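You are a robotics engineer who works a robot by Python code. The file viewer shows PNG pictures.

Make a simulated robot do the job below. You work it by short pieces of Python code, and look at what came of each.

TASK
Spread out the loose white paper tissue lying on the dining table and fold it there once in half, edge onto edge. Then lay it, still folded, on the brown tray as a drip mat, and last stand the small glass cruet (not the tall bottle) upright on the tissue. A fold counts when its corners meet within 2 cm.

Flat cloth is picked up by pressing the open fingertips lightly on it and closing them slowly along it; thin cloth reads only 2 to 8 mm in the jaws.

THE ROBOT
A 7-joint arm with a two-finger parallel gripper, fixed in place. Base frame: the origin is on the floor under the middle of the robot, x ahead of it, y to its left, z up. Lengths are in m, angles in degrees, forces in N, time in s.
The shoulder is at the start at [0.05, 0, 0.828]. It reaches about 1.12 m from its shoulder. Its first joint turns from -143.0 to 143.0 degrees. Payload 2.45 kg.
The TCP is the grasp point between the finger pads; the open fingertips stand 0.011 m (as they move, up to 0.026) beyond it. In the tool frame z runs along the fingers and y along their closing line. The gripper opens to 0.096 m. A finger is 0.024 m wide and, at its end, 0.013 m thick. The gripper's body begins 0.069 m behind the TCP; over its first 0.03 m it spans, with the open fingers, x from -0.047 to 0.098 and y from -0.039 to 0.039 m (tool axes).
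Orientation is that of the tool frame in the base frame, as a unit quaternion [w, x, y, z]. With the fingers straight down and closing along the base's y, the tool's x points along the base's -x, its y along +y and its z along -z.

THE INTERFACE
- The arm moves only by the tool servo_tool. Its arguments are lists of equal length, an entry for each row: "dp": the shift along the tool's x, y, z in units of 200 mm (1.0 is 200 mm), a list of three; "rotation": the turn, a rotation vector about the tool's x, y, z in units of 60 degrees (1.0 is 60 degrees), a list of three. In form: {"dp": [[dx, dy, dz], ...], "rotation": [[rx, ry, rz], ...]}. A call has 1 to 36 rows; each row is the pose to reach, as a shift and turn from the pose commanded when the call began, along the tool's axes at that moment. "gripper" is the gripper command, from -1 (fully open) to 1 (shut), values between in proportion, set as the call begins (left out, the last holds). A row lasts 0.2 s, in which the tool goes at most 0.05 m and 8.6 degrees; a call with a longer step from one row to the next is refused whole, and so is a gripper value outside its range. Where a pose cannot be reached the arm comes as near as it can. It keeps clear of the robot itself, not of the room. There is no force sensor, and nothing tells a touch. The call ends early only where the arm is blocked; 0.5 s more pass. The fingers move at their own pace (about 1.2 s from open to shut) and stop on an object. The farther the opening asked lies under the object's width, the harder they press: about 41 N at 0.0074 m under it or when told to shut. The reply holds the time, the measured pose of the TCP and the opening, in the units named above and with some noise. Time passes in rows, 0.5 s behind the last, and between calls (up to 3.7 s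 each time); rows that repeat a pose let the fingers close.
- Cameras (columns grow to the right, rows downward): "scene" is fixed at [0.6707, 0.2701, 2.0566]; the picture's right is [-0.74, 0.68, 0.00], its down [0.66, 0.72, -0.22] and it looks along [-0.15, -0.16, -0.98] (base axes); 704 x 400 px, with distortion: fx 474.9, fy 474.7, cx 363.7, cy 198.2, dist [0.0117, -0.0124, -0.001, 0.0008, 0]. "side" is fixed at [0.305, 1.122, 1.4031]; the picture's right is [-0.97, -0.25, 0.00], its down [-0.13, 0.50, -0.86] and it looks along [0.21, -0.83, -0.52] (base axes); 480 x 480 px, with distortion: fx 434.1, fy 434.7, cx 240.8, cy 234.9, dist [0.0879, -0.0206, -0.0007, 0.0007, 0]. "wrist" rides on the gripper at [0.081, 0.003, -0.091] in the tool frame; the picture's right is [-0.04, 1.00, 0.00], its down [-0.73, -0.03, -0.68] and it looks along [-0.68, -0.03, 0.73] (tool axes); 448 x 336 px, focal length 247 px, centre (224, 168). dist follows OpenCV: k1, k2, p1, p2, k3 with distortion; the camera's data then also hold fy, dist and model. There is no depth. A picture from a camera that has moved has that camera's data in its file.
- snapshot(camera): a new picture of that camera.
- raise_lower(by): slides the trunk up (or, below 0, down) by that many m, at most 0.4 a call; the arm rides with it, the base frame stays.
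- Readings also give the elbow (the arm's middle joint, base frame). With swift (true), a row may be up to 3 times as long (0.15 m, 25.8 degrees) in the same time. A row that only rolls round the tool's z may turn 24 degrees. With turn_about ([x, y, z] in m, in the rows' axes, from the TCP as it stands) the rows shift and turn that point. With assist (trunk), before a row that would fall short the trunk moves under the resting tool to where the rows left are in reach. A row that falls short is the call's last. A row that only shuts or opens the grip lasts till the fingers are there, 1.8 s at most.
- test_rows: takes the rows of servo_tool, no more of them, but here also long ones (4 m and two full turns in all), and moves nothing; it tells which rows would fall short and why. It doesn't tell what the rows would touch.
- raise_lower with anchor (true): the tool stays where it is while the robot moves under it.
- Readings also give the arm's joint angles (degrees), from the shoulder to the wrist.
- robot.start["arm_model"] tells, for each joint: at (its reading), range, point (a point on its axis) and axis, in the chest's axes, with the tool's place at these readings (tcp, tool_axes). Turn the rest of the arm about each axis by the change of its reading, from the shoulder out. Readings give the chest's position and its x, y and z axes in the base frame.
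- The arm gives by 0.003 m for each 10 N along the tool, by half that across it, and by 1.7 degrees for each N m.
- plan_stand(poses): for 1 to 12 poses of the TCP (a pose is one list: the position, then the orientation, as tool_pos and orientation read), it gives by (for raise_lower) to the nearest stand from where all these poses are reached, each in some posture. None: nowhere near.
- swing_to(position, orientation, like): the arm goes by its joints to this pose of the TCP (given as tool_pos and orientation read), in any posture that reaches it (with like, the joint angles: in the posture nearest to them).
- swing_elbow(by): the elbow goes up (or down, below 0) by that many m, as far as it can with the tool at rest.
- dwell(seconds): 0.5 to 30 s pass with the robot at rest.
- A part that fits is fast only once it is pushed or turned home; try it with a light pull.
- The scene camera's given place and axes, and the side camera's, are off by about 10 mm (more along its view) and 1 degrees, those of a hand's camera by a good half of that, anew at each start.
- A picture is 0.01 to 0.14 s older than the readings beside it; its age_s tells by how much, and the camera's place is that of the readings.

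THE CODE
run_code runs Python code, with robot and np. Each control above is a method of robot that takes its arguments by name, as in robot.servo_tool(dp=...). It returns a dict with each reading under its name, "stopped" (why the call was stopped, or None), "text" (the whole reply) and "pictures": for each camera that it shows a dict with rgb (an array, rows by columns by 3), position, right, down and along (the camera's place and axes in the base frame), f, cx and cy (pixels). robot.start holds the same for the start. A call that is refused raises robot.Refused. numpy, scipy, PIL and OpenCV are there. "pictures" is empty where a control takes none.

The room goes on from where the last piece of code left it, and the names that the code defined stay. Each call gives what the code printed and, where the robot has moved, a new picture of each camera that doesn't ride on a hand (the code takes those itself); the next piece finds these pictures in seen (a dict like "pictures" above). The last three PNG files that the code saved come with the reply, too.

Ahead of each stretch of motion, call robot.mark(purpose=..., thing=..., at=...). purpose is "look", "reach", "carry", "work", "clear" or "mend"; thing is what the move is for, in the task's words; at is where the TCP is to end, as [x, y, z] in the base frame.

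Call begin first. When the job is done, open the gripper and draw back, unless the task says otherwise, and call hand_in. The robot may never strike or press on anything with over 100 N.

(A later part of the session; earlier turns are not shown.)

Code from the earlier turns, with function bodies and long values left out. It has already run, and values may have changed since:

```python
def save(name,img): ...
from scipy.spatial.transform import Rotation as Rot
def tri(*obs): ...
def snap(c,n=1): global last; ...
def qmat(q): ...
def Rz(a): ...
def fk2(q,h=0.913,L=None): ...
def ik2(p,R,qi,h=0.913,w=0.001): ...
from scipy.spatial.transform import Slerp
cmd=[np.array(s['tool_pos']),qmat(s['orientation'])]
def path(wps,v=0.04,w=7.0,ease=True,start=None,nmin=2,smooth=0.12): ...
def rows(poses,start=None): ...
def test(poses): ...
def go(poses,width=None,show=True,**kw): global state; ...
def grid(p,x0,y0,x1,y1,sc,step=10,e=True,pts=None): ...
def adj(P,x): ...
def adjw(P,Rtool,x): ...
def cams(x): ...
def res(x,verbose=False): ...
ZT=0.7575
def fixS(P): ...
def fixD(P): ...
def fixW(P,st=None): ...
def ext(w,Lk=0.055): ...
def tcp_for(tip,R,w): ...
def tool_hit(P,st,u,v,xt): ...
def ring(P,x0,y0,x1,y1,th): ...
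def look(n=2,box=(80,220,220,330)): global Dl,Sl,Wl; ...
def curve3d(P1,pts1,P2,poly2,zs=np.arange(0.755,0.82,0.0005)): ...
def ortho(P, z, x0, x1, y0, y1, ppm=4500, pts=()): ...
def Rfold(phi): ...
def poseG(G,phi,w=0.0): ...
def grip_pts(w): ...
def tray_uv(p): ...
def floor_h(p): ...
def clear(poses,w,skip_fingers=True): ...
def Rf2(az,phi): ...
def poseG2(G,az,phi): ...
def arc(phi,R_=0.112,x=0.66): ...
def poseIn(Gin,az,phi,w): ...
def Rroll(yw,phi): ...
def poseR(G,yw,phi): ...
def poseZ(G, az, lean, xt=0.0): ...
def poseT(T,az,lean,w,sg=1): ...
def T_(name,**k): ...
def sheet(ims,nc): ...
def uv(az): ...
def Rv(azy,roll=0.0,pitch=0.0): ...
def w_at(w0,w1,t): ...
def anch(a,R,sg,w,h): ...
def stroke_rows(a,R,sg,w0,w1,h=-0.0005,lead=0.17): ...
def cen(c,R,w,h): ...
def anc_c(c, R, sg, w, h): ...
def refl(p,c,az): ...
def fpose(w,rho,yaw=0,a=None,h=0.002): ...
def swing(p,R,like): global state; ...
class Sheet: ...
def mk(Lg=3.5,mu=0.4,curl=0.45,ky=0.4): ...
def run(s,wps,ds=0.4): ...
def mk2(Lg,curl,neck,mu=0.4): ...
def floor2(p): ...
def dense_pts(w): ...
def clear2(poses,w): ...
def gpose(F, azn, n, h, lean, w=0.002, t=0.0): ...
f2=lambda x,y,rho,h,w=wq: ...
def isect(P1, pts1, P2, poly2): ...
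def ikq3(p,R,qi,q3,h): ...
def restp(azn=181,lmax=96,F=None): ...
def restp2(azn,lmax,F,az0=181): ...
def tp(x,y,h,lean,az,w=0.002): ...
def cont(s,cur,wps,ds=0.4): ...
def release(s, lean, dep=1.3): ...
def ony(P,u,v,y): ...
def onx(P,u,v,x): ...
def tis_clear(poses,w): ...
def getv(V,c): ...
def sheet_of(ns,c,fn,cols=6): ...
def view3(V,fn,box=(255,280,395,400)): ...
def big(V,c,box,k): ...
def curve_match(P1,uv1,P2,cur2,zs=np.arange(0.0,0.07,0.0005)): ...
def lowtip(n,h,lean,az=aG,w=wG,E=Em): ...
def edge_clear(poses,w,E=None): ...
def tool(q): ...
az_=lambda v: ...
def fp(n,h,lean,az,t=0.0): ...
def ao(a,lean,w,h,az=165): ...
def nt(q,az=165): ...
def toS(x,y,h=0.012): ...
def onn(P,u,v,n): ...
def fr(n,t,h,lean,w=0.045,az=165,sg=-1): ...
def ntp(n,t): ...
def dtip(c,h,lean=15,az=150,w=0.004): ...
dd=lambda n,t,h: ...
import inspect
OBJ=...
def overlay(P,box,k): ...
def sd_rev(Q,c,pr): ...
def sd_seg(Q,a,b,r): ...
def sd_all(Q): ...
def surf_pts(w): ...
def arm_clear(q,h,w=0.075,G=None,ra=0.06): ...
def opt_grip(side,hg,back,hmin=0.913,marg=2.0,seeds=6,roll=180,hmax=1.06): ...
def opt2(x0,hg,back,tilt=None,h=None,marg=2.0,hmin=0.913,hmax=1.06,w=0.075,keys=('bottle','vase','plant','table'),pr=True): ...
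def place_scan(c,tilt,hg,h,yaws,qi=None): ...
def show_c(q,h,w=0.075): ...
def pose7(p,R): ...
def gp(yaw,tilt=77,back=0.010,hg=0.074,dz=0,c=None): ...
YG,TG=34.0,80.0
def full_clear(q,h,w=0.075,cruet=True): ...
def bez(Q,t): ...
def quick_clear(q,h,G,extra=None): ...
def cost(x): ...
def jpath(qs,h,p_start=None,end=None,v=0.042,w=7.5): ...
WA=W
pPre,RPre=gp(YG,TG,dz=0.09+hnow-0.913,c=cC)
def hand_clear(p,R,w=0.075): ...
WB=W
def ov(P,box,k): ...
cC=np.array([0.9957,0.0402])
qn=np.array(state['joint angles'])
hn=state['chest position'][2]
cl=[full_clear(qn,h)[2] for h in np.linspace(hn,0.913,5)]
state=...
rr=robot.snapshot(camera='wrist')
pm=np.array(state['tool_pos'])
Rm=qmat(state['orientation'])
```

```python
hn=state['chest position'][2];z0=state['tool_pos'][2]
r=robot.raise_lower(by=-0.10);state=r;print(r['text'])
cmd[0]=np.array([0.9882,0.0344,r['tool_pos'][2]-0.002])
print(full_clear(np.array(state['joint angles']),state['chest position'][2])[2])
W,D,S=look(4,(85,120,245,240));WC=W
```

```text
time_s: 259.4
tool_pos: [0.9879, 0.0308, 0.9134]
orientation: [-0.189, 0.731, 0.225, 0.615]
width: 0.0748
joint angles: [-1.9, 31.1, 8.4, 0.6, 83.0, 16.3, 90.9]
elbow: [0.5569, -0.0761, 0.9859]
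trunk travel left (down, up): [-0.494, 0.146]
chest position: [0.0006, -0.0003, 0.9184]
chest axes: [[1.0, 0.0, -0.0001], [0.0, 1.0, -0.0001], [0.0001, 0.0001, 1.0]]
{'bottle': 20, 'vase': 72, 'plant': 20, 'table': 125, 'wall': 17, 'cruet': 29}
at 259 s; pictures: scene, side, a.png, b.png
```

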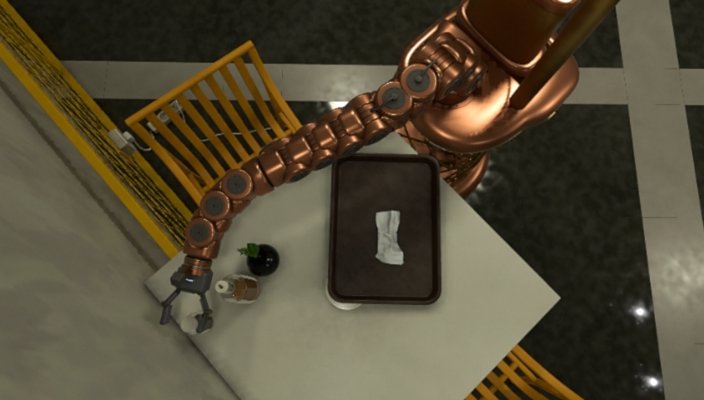

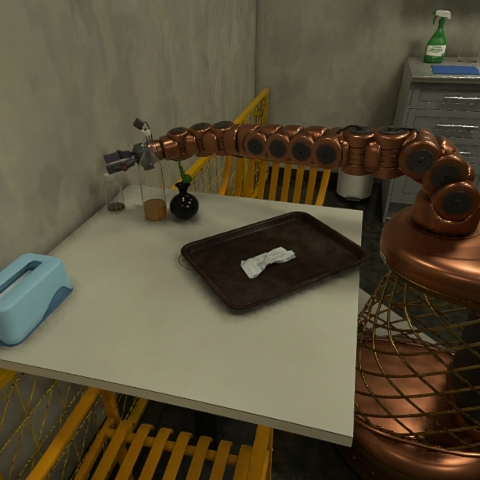

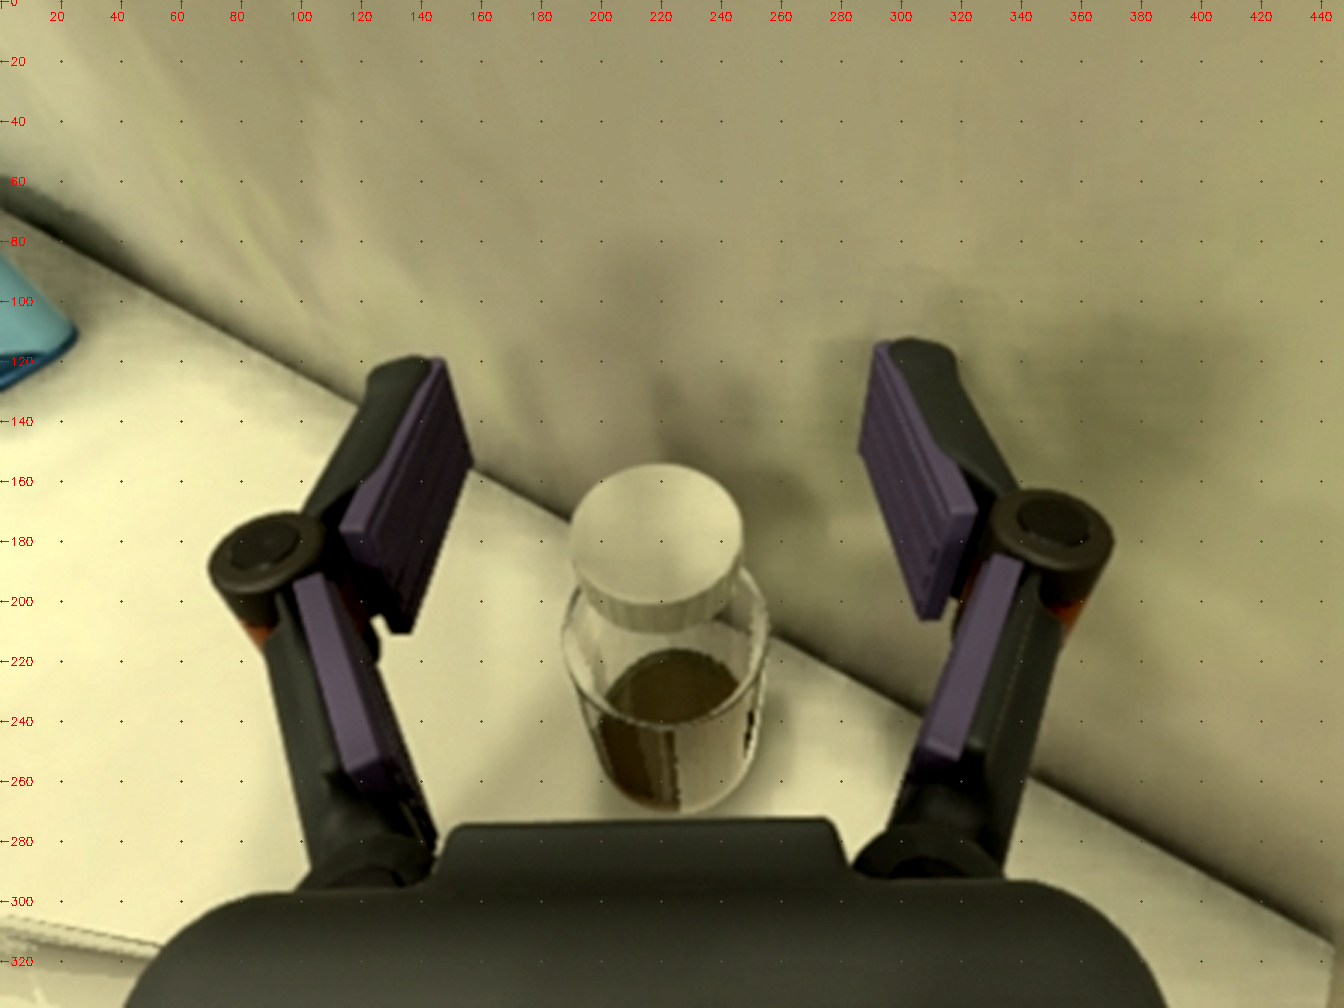

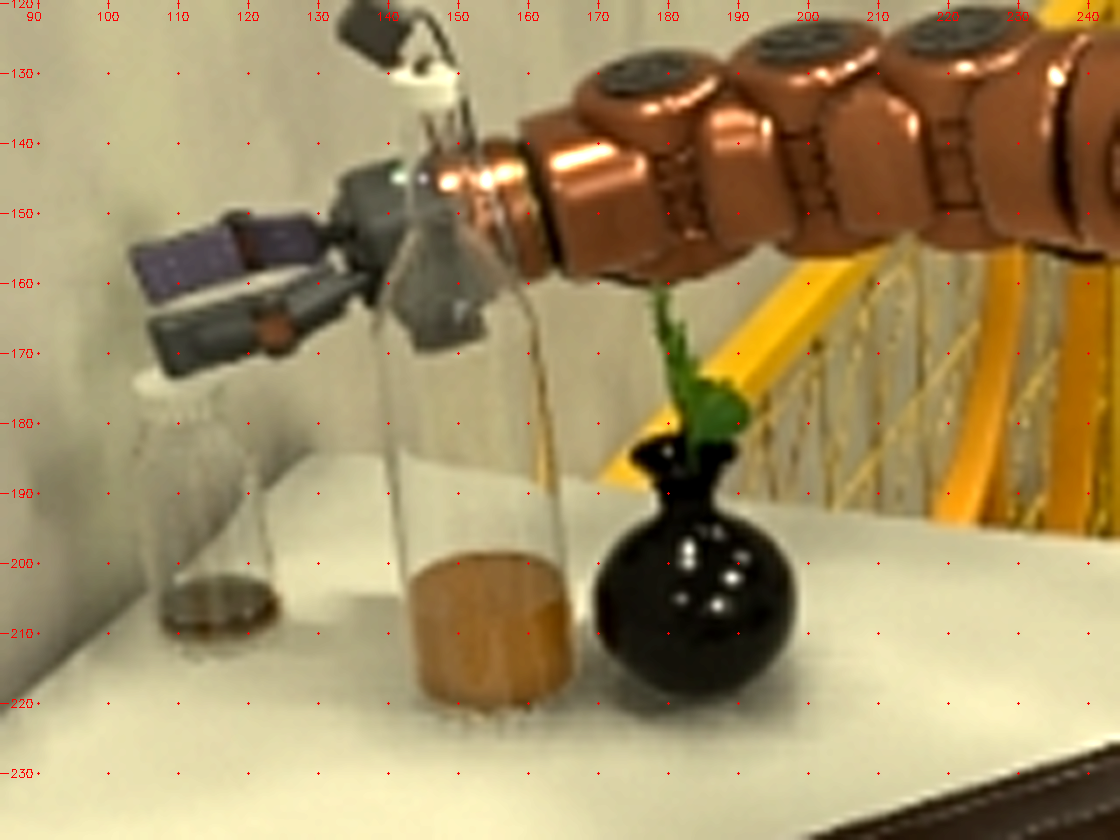

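```python
x,r=tri((WA,165.5,139),(WB,225.3,244.5),(WC,218.6,176));print(x,np.array(r)*1000)
cC=x[:2];OBJ['cruet']=(cC,[(0,0.0255),(0.086,0.0255),(0.102,0.018),(0.107,0.0183),(x[2]-ZT,0.0183)])
save('a.png',overlay(WC,(160,140,280,280),8))
pm=np.array(state['tool_pos']);dd=cC-pm[:2];print('along',dd@uv(YG)[:2],'left',dd@uv(YG+90)[:2])
S=fixS(snap('scene',4));save('b.png',grid(S,150,200,300,350,7))
```

```text
[0.994  0.039  0.8815] [0.9975 0.167  0.8384]
along 0.009668084626218345 left 0.003361326473791228
at 259 s; pictures: a.png, b.png
```

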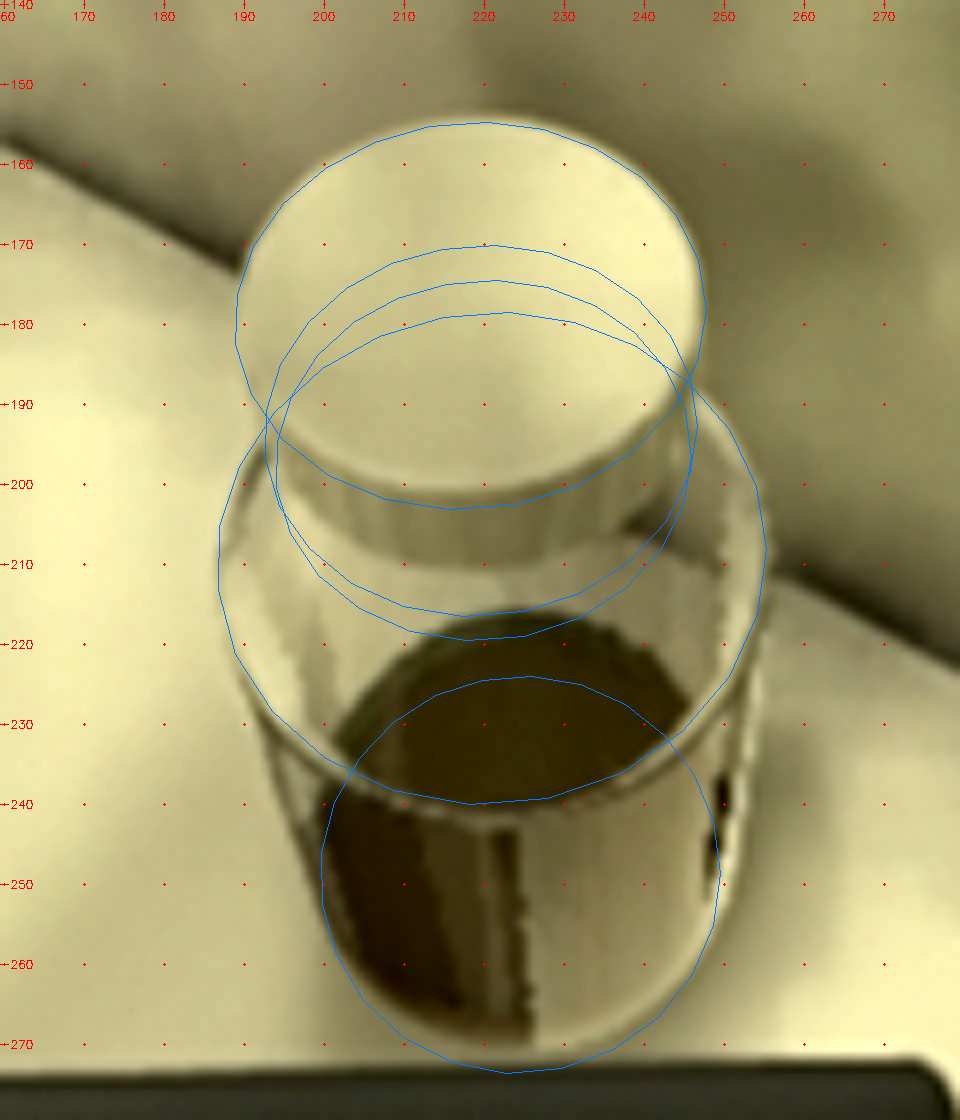

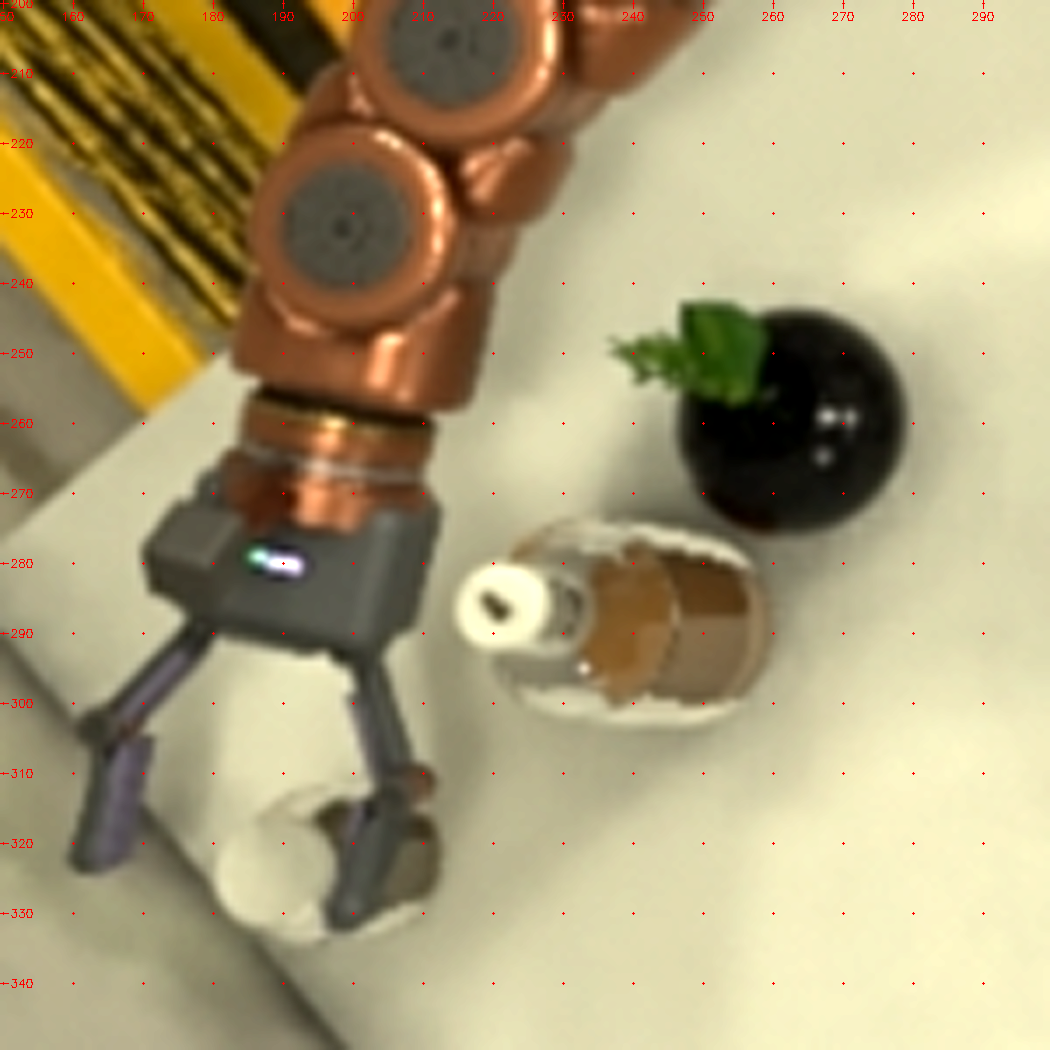

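```python
cC=np.array([0.995,0.0397]);OBJ['cruet']=(cC,OBJ['cruet'][1])
pGc=np.array([0.9878,0.037,0.8275])
ps=path([(np.r_[pGc[:2],0.885],RPre),(pGc,RPre)],v=0.016)
print(len(ps),test(ps))
for p,R in ps[::2]+[ps[-1]]:print(p.round(3),hand_clear(p+[0,-0.003,0.002],R))
```

```text
8 every row is in reach
[0.988 0.035 0.907] {'bottle': 20, 'vase': 77, 'plant': 26, 'table': 120, 'wall': 16, 'cruet': 21}
[0.988 0.037 0.883] {'bottle': 18, 'vase': 61, 'plant': 22, 'table': 96, 'wall': 17, 'cruet': 19}
[0.988 0.037 0.856] {'bottle': 18, 'vase': 50, 'plant': 28, 'table': 69, 'wall': 17, 'cruet': 12}
[0.988 0.037 0.832] {'bottle': 18, 'vase': 45, 'plant': 28, 'table': 45, 'wall': 17, 'cruet': 12}
[0.988 0.037 0.828] {'bottle': 18, 'vase': 44, 'plant': 28, 'table': 40, 'wall': 17, 'cruet': 12}
at 259 s; pictures: scene, side
```

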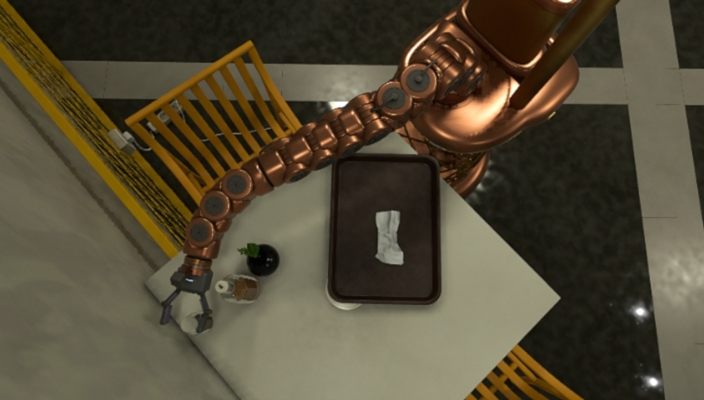

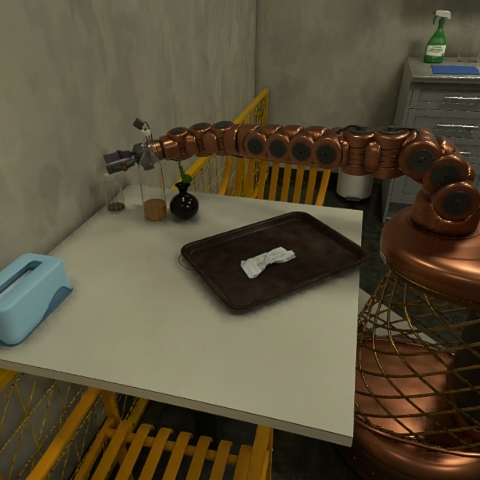

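```python
robot.mark(purpose='reach',thing='small glass cruet',at=[float(x) for x in pGc])
go(ps)
W,D,S=look(4,(85,120,245,240));WD=W
pm=np.array(state['tool_pos']);dd=cC-pm[:2];print('along',dd@uv(YG)[:2],'left',dd@uv(YG+90)[:2])
save('a.png',overlay(W,(100,0,350,280),4));save('c.png',grid(S,150,200,300,350,7))
```

```text
t 261.5 pos [0.9868, 0.035, 0.8289] err mm [-1.  -2.   1.4] deg [ 0.1 -0.2  0.3] w 0.0748 q [5.0, 34.1, 3.5, -0.4, 88.3, 15.2, 84.4] chest 0.9206 stopped None
along 0.009426314741263837 left -0.0006889052174514216
at 262 s; pictures: scene, side, b.png, a.png, c.png
```

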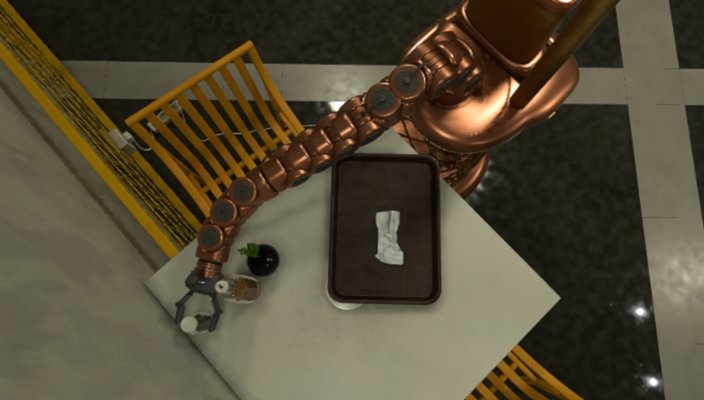

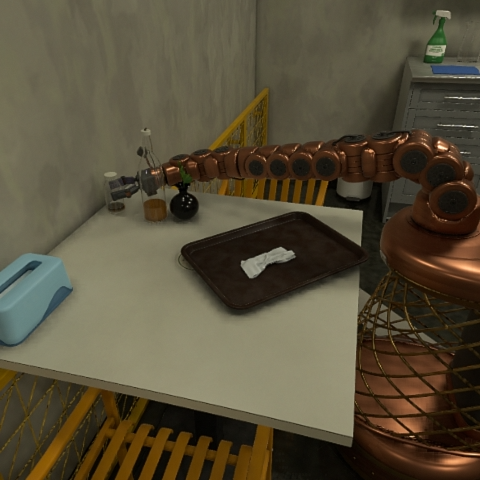

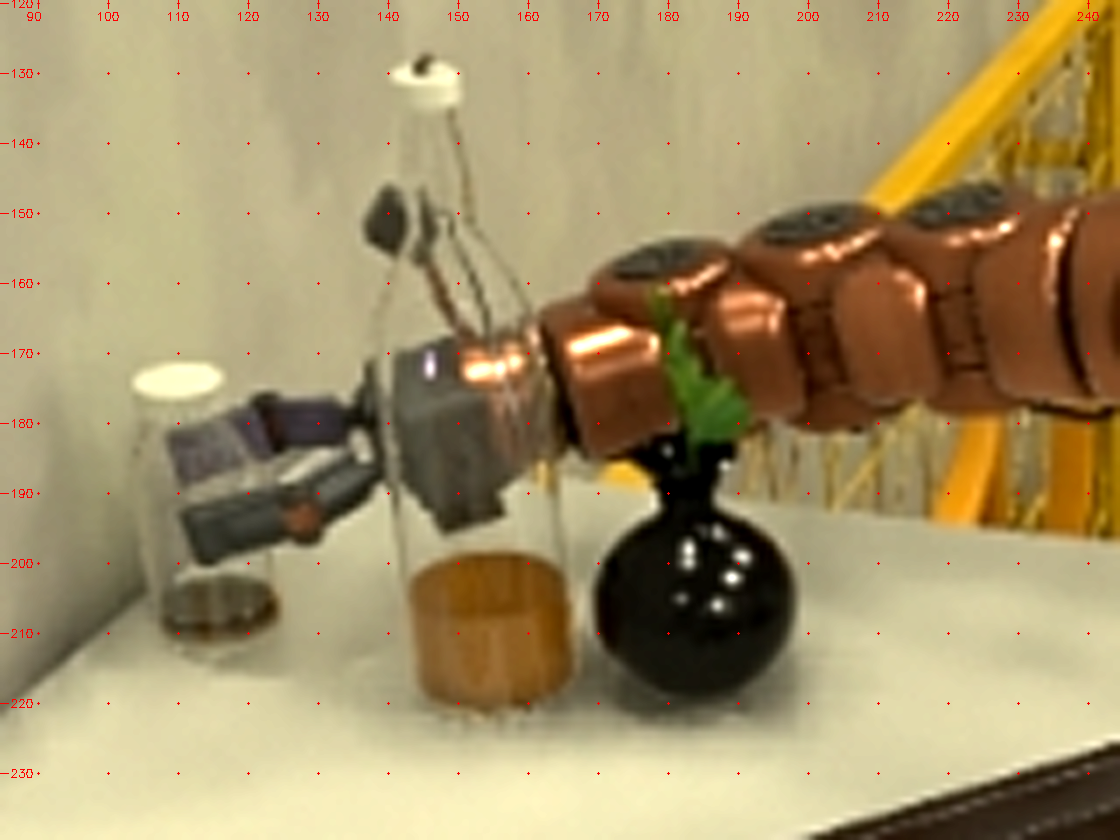

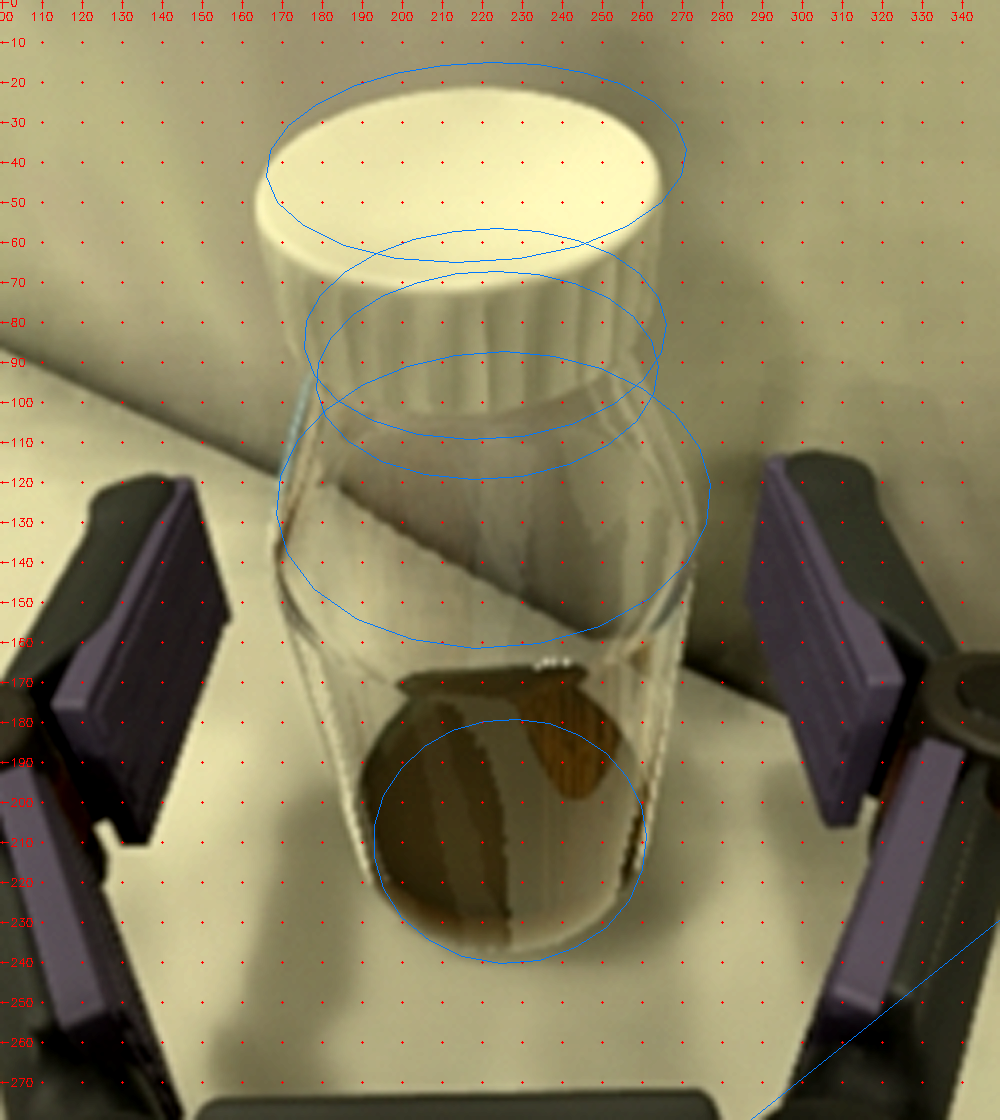

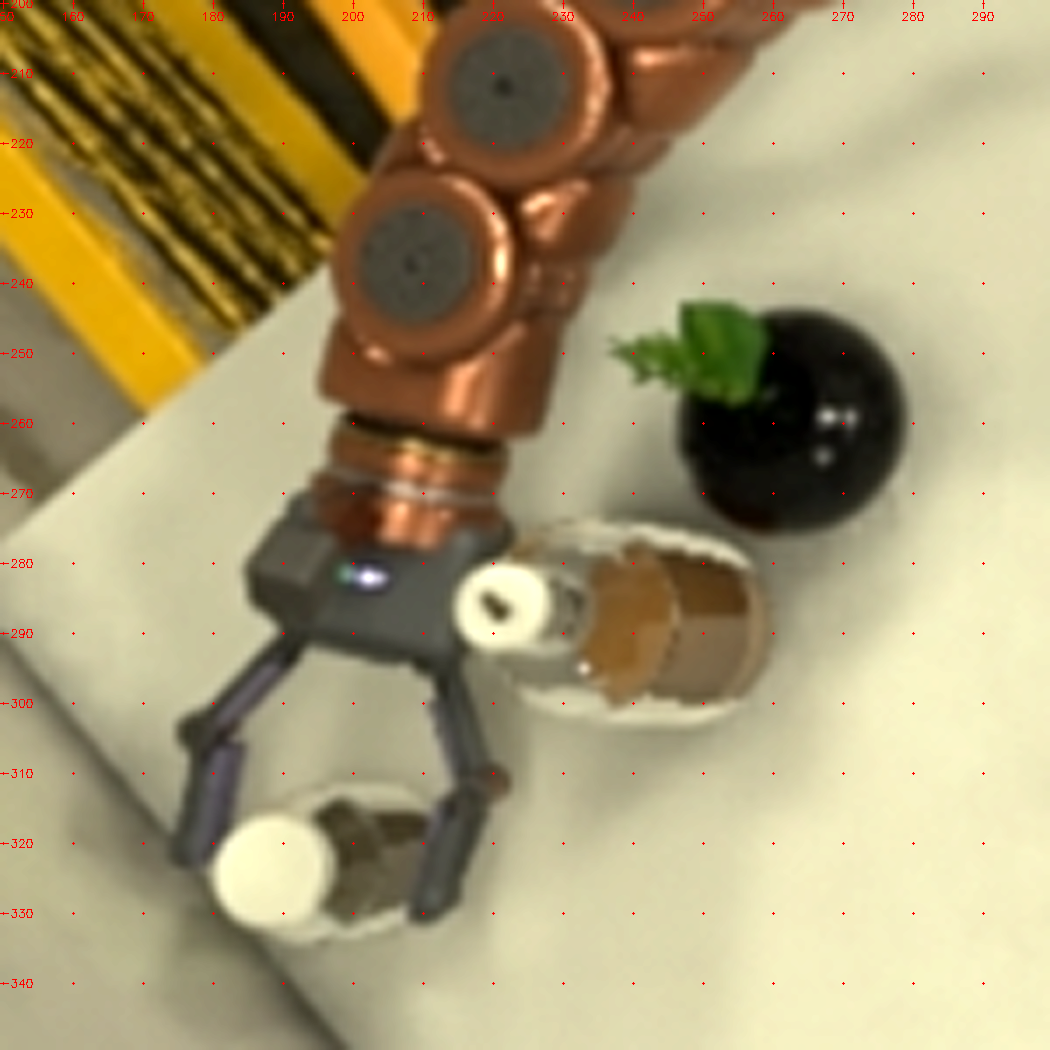

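```python
go([(cmd[0].copy(),cmd[1])],width=0.045)
W,D,S=look(4,(85,120,245,240));WE=W
st_grip=state
```

```text
t 262.7 pos [0.9868, 0.0346, 0.8286] err mm [-1.  -2.4  1.1] deg [ 0.1 -0.2  0.2] w 0.0536 q [5.0, 34.2, 3.4, -0.4, 88.2, 15.1, 84.6] chest 0.9206 stopped None
at 263 s; pictures: scene, side, a.png, b.png
```

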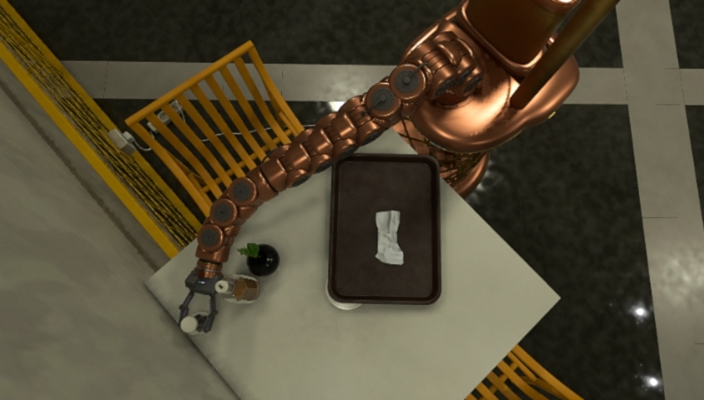

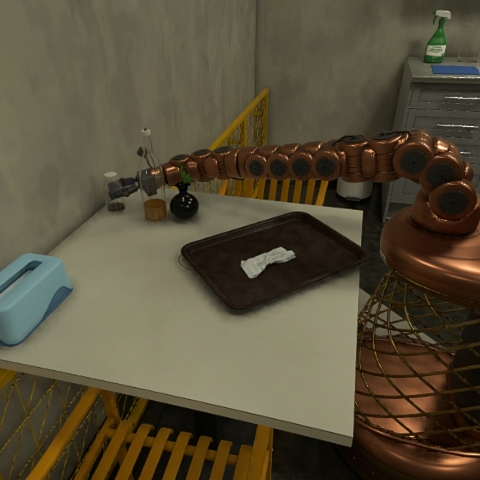

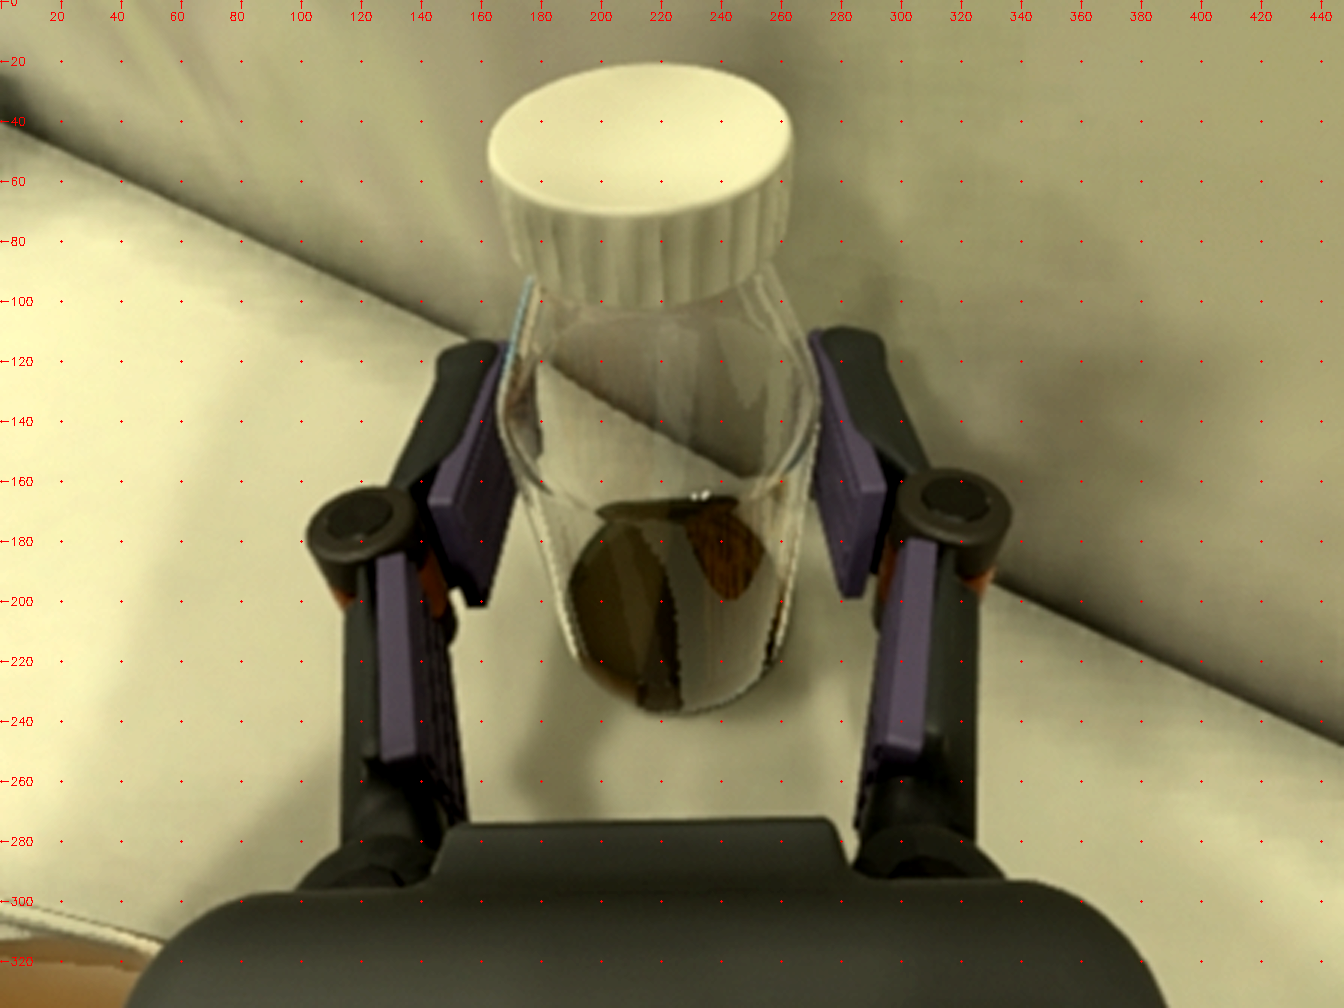

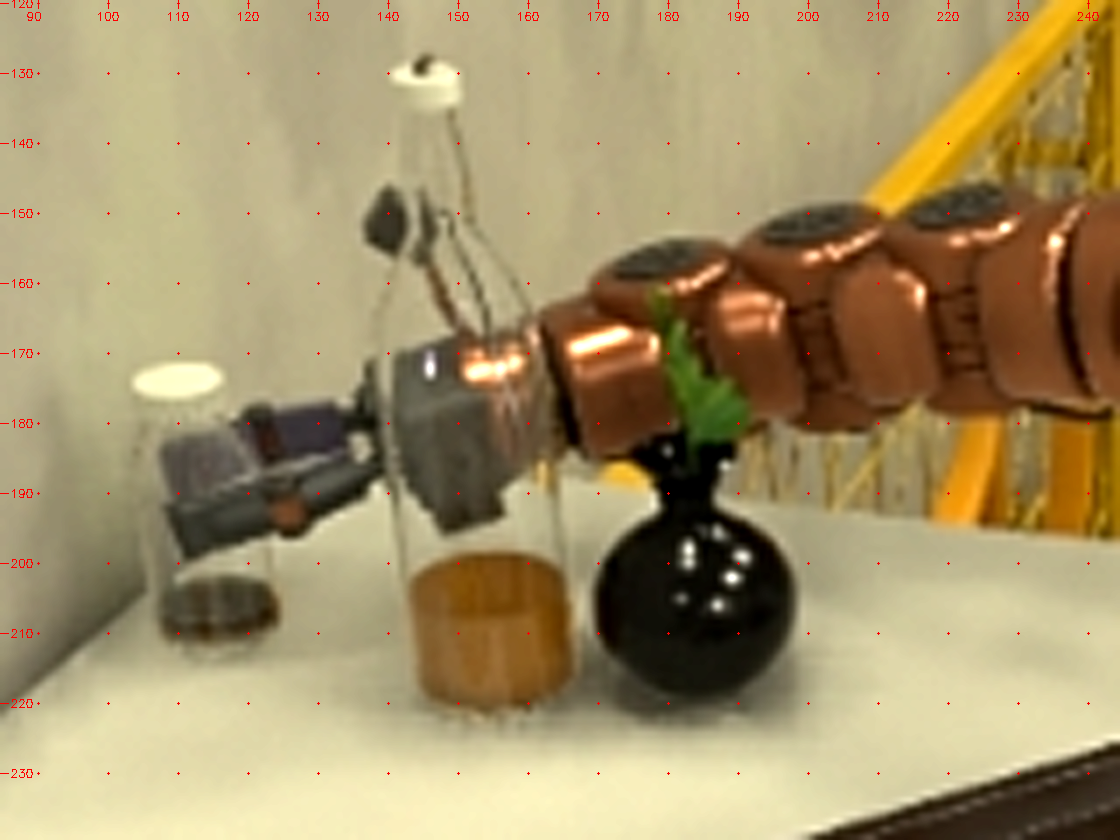

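```python
pg=np.array(st_grip['tool_pos']);Rg=qmat(st_grip['orientation'])
x,r=tri((WA,165.5,139),(WB,225.3,244.5),(WC,218.6,176),(WE,213.3,44));print('cap',x,np.array(r)*1000)
cC=x[:2];offT=Rg.T@(np.r_[cC,ZT]-pg);print('base in tool',offT,'along',(cC-pg[:2])@uv(YG)[:2],'left',(cC-pg[:2])@uv(YG+90)[:2])
CP=np.array([np.r_[cC+0.027*uv(a)[:2],ZT+h] for a in range(0,360,30) for h in (0,0.04,0.08,0.12)]);CP=(CP-pg)@Rg
GH=np.vstack([surf_pts(0.054),CP])
hc=st_grip['chest position'][2]
def evalpath(ps,q0,pr=True):
    q=np.array(q0,float);out=[]
    for p,R in ps:
        q,e,a=ik2(p,R,q,hc,w=0.004)
        pp,RR,pts,key=fk2(q,hc);Q=GH@R.T+p;c={k:v.min() for k,v in sd_all(Q).items()}
        A=np.vstack([np.linspace(pts[i],pts[i+1],5) for i in range(3,len(pts)-3)]);b=sd_all(A)
        c={k:round(1000*min(c[k],b[k].min()-0.06)) for k in c};c['table']=round(1000*(Q[:,2]-floor2(Q)).min())
        if pr:print(p.round(3),'yaw %.0f'%np.degrees(np.arctan2(R[1,2],R[0,2])),q.round(0),'e%.1f'%(e*1000),list(c.values()))
    return q
cT=np.array([0.480,0.207]);YP=92
def Ry_(yaw): return Rz(yaw-YG)@RPre
def setp(c,zb,yaw=None):
    R=Ry_(YP if yaw is None else yaw);return (np.r_[c,zb]-R@offT,R)
p0=cmd[0].copy()
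wps=[(p0+[0,0,0.06],Ry_(34)),(p0+[-0.004,-0.006,0.13],Ry_(34)),(np.array([0.955,-0.01,1.025]),Ry_(36)),(np.array([0.88,-0.07,1.06]),Ry_(42)),(np.array([0.78,-0.075,1.06]),Ry_(53)),(np.array([0.66,0.0,1.03]),Ry_(68)),(np.array([0.55,0.11,0.97]),Ry_(83)),(setp(cT,0.845)[0]+[0.008,-0.012,0],Ry_(91)),setp(cT,0.795)]
ps=path(wps,v=0.036,w=6)
print(len(ps));print('bottle vase plant table wall');qE=evalpath(ps,st_grip['joint angles']);print(test(ps))
```

```text
cap [0.9949 0.0401 0.879 ] [0.8104 0.4466 1.3421 1.3194]
base in tool [-0.0684 -0.0001  0.0217] along 0.009781051138320703 left 5.503445474457697e-05
27
bottle vase plant table wall
[0.988 0.037 0.84 ] yaw 34 [ 4. 34.  4.  0. 88. 15. 84.] e0.0 [16, 36, 18, 11, 19]
[0.988 0.037 0.865] yaw 34 [ 3. 32.  5.  1. 88. 15. 84.] e0.0 [16, 42, 15, 36, 19]
[0.988 0.037 0.9  ] yaw 34 [ 2. 31.  5.  2. 86. 15. 86.] e0.0 [16, 60, 12, 72, 19]
[0.986 0.034 0.937] yaw 34 [ 2. 29.  5.  3. 84. 15. 88.] e0.0 [17, 86, 27, 108, 21]
[0.982 0.028 0.97 ] yaw 34 [ 3. 28.  5.  3. 81. 16. 91.] e0.0 [25, 115, 52, 141, 25]
[0.971 0.011 1.001] yaw 35 [ 4. 27.  6.  4. 79. 17. 92.] e0.0 [45, 143, 78, 173, 36]
[ 0.955 -0.01   1.025] yaw 36 [ 5. 25.  7.  5. 78. 18. 91.] e0.0 [49, 164, 98, 196, 51]
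[ 0.934 -0.034  1.042] yaw 38 [ 7. 24.  8.  6. 77. 19. 89.] e0.0 [57, 168, 112, 214, 71]
[ 0.906 -0.059  1.056] yaw 40 [ 8. 23.  9.  7. 76. 21. 86.] e0.0 [67, 166, 113, 227, 99]
[ 0.876 -0.07   1.06 ] yaw 43 [ 9. 21. 11.  9. 74. 22. 82.] e0.0 [70, 158, 97, 231, 128]
[ 0.841 -0.073  1.06 ] yaw 46 [10. 20. 12. 11. 72. 24. 78.] e0.0 [77, 145, 78, 231, 162]
[ 0.804 -0.075  1.06 ] yaw 50 [11. 18. 13. 13. 69. 25. 74.] e0.0 [85, 137, 67, 231, 199]
[ 0.77  -0.074  1.06 ] yaw 54 [12. 17. 14. 14. 66. 27. 71.] e0.0 [99, 134, 66, 231, 232]
[ 0.739 -0.062  1.055] yaw 58 [13. 16. 14. 16. 63. 27. 67.] e0.0 [108, 127, 65, 227, 263]
[ 0.709 -0.042  1.047] yaw 62 [13. 15. 15. 17. 60. 27. 63.] e0.0 [115, 118, 69, 218, 293]
[ 0.68  -0.017  1.037] yaw 65 [13. 15. 15. 19. 57. 27. 60.] e0.0 [127, 113, 83, 209, 322]
[0.654 0.005 1.028] yaw 69 [13. 14. 16. 20. 55. 27. 56.] e0.0 [144, 114, 95, 199, 349]
[0.628 0.027 1.017] yaw 72 [13. 13. 16. 22. 53. 27. 53.] e0.0 [165, 123, 111, 188, 374]
[0.605 0.051 1.005] yaw 75 [13. 13. 16. 23. 52. 27. 50.] e0.0 [183, 137, 132, 176, 399]
[0.582 0.075 0.991] yaw 78 [12. 13. 16. 24. 50. 26. 46.] e0.0 [203, 157, 157, 139, 422]
[0.56  0.099 0.977] yaw 82 [11. 13. 16. 25. 49. 26. 43.] e0.0 [221, 181, 175, 124, 443]
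[0.538 0.124 0.962] yaw 84 [10. 13. 16. 27. 48. 25. 39.] e0.0 [243, 196, 190, 127, 464]
[0.514 0.152 0.947] yaw 87 [ 8. 13. 17. 28. 48. 24. 35.] e0.0 [268, 212, 207, 112, 485]
[0.495 0.176 0.929] yaw 90 [ 6. 13. 17. 29. 48. 24. 32.] e0.0 [280, 222, 210, 94, 495]
[0.485 0.19  0.905] yaw 91 [ 4. 14. 17. 29. 48. 23. 28.] e0.0 [279, 215, 205, 69, 498]
[0.481 0.196 0.88 ] yaw 92 [ 4. 15. 18. 29. 48. 23. 25.] e0.0 [280, 210, 202, 45, 500]
[0.48  0.198 0.866] yaw 92 [ 3. 16. 18. 29. 48. 23. 23.] e0.0 [280, 205, 200, 31, 500]
every row is in reach
at 263 s; pictures: scene, side
```

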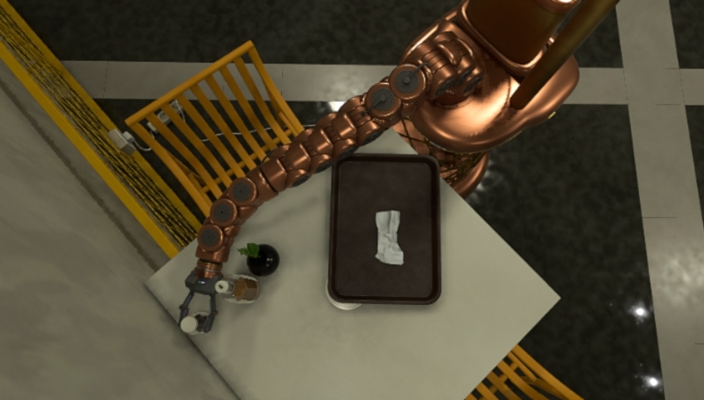

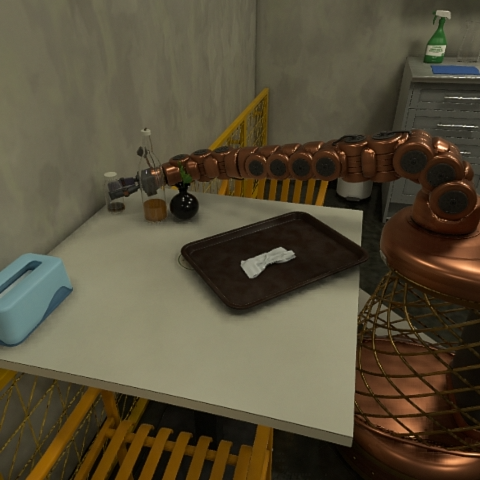

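```python
def prof(wps,sv,vv):
    dense=path(wps,v=0.002,w=0.5,ease=False);P_=np.array([cmd[0]]+[p for p,R in dense]);Rs=[cmd[1]]+[R for p,R in dense]
    s=np.r_[0,np.cumsum(np.linalg.norm(np.diff(P_,axis=0),axis=1))];L=s[-1]
    sv=[x if x>=0 else L+x for x in sv[:-1]]+[L]
    T=np.r_[0,np.cumsum(np.diff(s)/np.interp((s[1:]+s[:-1])/2,sv,vv))];n=int(np.ceil(T[-1]))
    tt=np.linspace(0,T[-1],n+1)[1:];sl=Slerp(T,Rot.from_matrix(np.array(Rs)))
    return [(np.array([np.interp(t,T,P_[:,k]) for k in range(3)]),sl(min(t,T[-1])).as_matrix()) for t in tt]
wps[0]=(p0+[0,-0.003,0.06],Ry_(34));wps[1]=(p0+[-0.003,-0.008,0.13],Ry_(34))
ps=prof(wps,[0,0.02,0.12,0.22,-0.15,-0.03,0],[0.007,0.017,0.027,0.04,0.04,0.02,0.008])
print(len(ps),[round(1000*np.linalg.norm(b[0]-a[0])) for a,b in zip([cmd]+ps[:-1],ps)])
tx=test(ps);print(tx)
if tx.startswith('every') and len(ps)<=36:
    robot.mark(purpose='carry',thing='small glass cruet',at=[float(x) for x in setp(cT,0.768)[0]])
    go(ps)
    W,D,S=look(4,(215,175,320,295));WF=W
    save('c.png',grid(S,340,170,440,285,9))
```

```text
30 [9, 14, 18, 19, 21, 24, 26, 29, 33, 38, 39, 39, 39, 39, 39, 39, 39, 39, 39, 39, 39, 39, 39, 38, 32, 27, 23, 20, 14, 10]
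every row is in reach
t 269.1 pos [0.4792, 0.1922, 0.8674] err mm [-1.2 -5.3  1.3] deg [ 0.3 -0.2  0.3] w 0.0443 q [6.6, 16.0, 12.6, 29.0, 55.3, 24.3, 20.1] chest 0.9182 stopped None
at 269 s; pictures: scene, side, a.png, b.png, c.png
```

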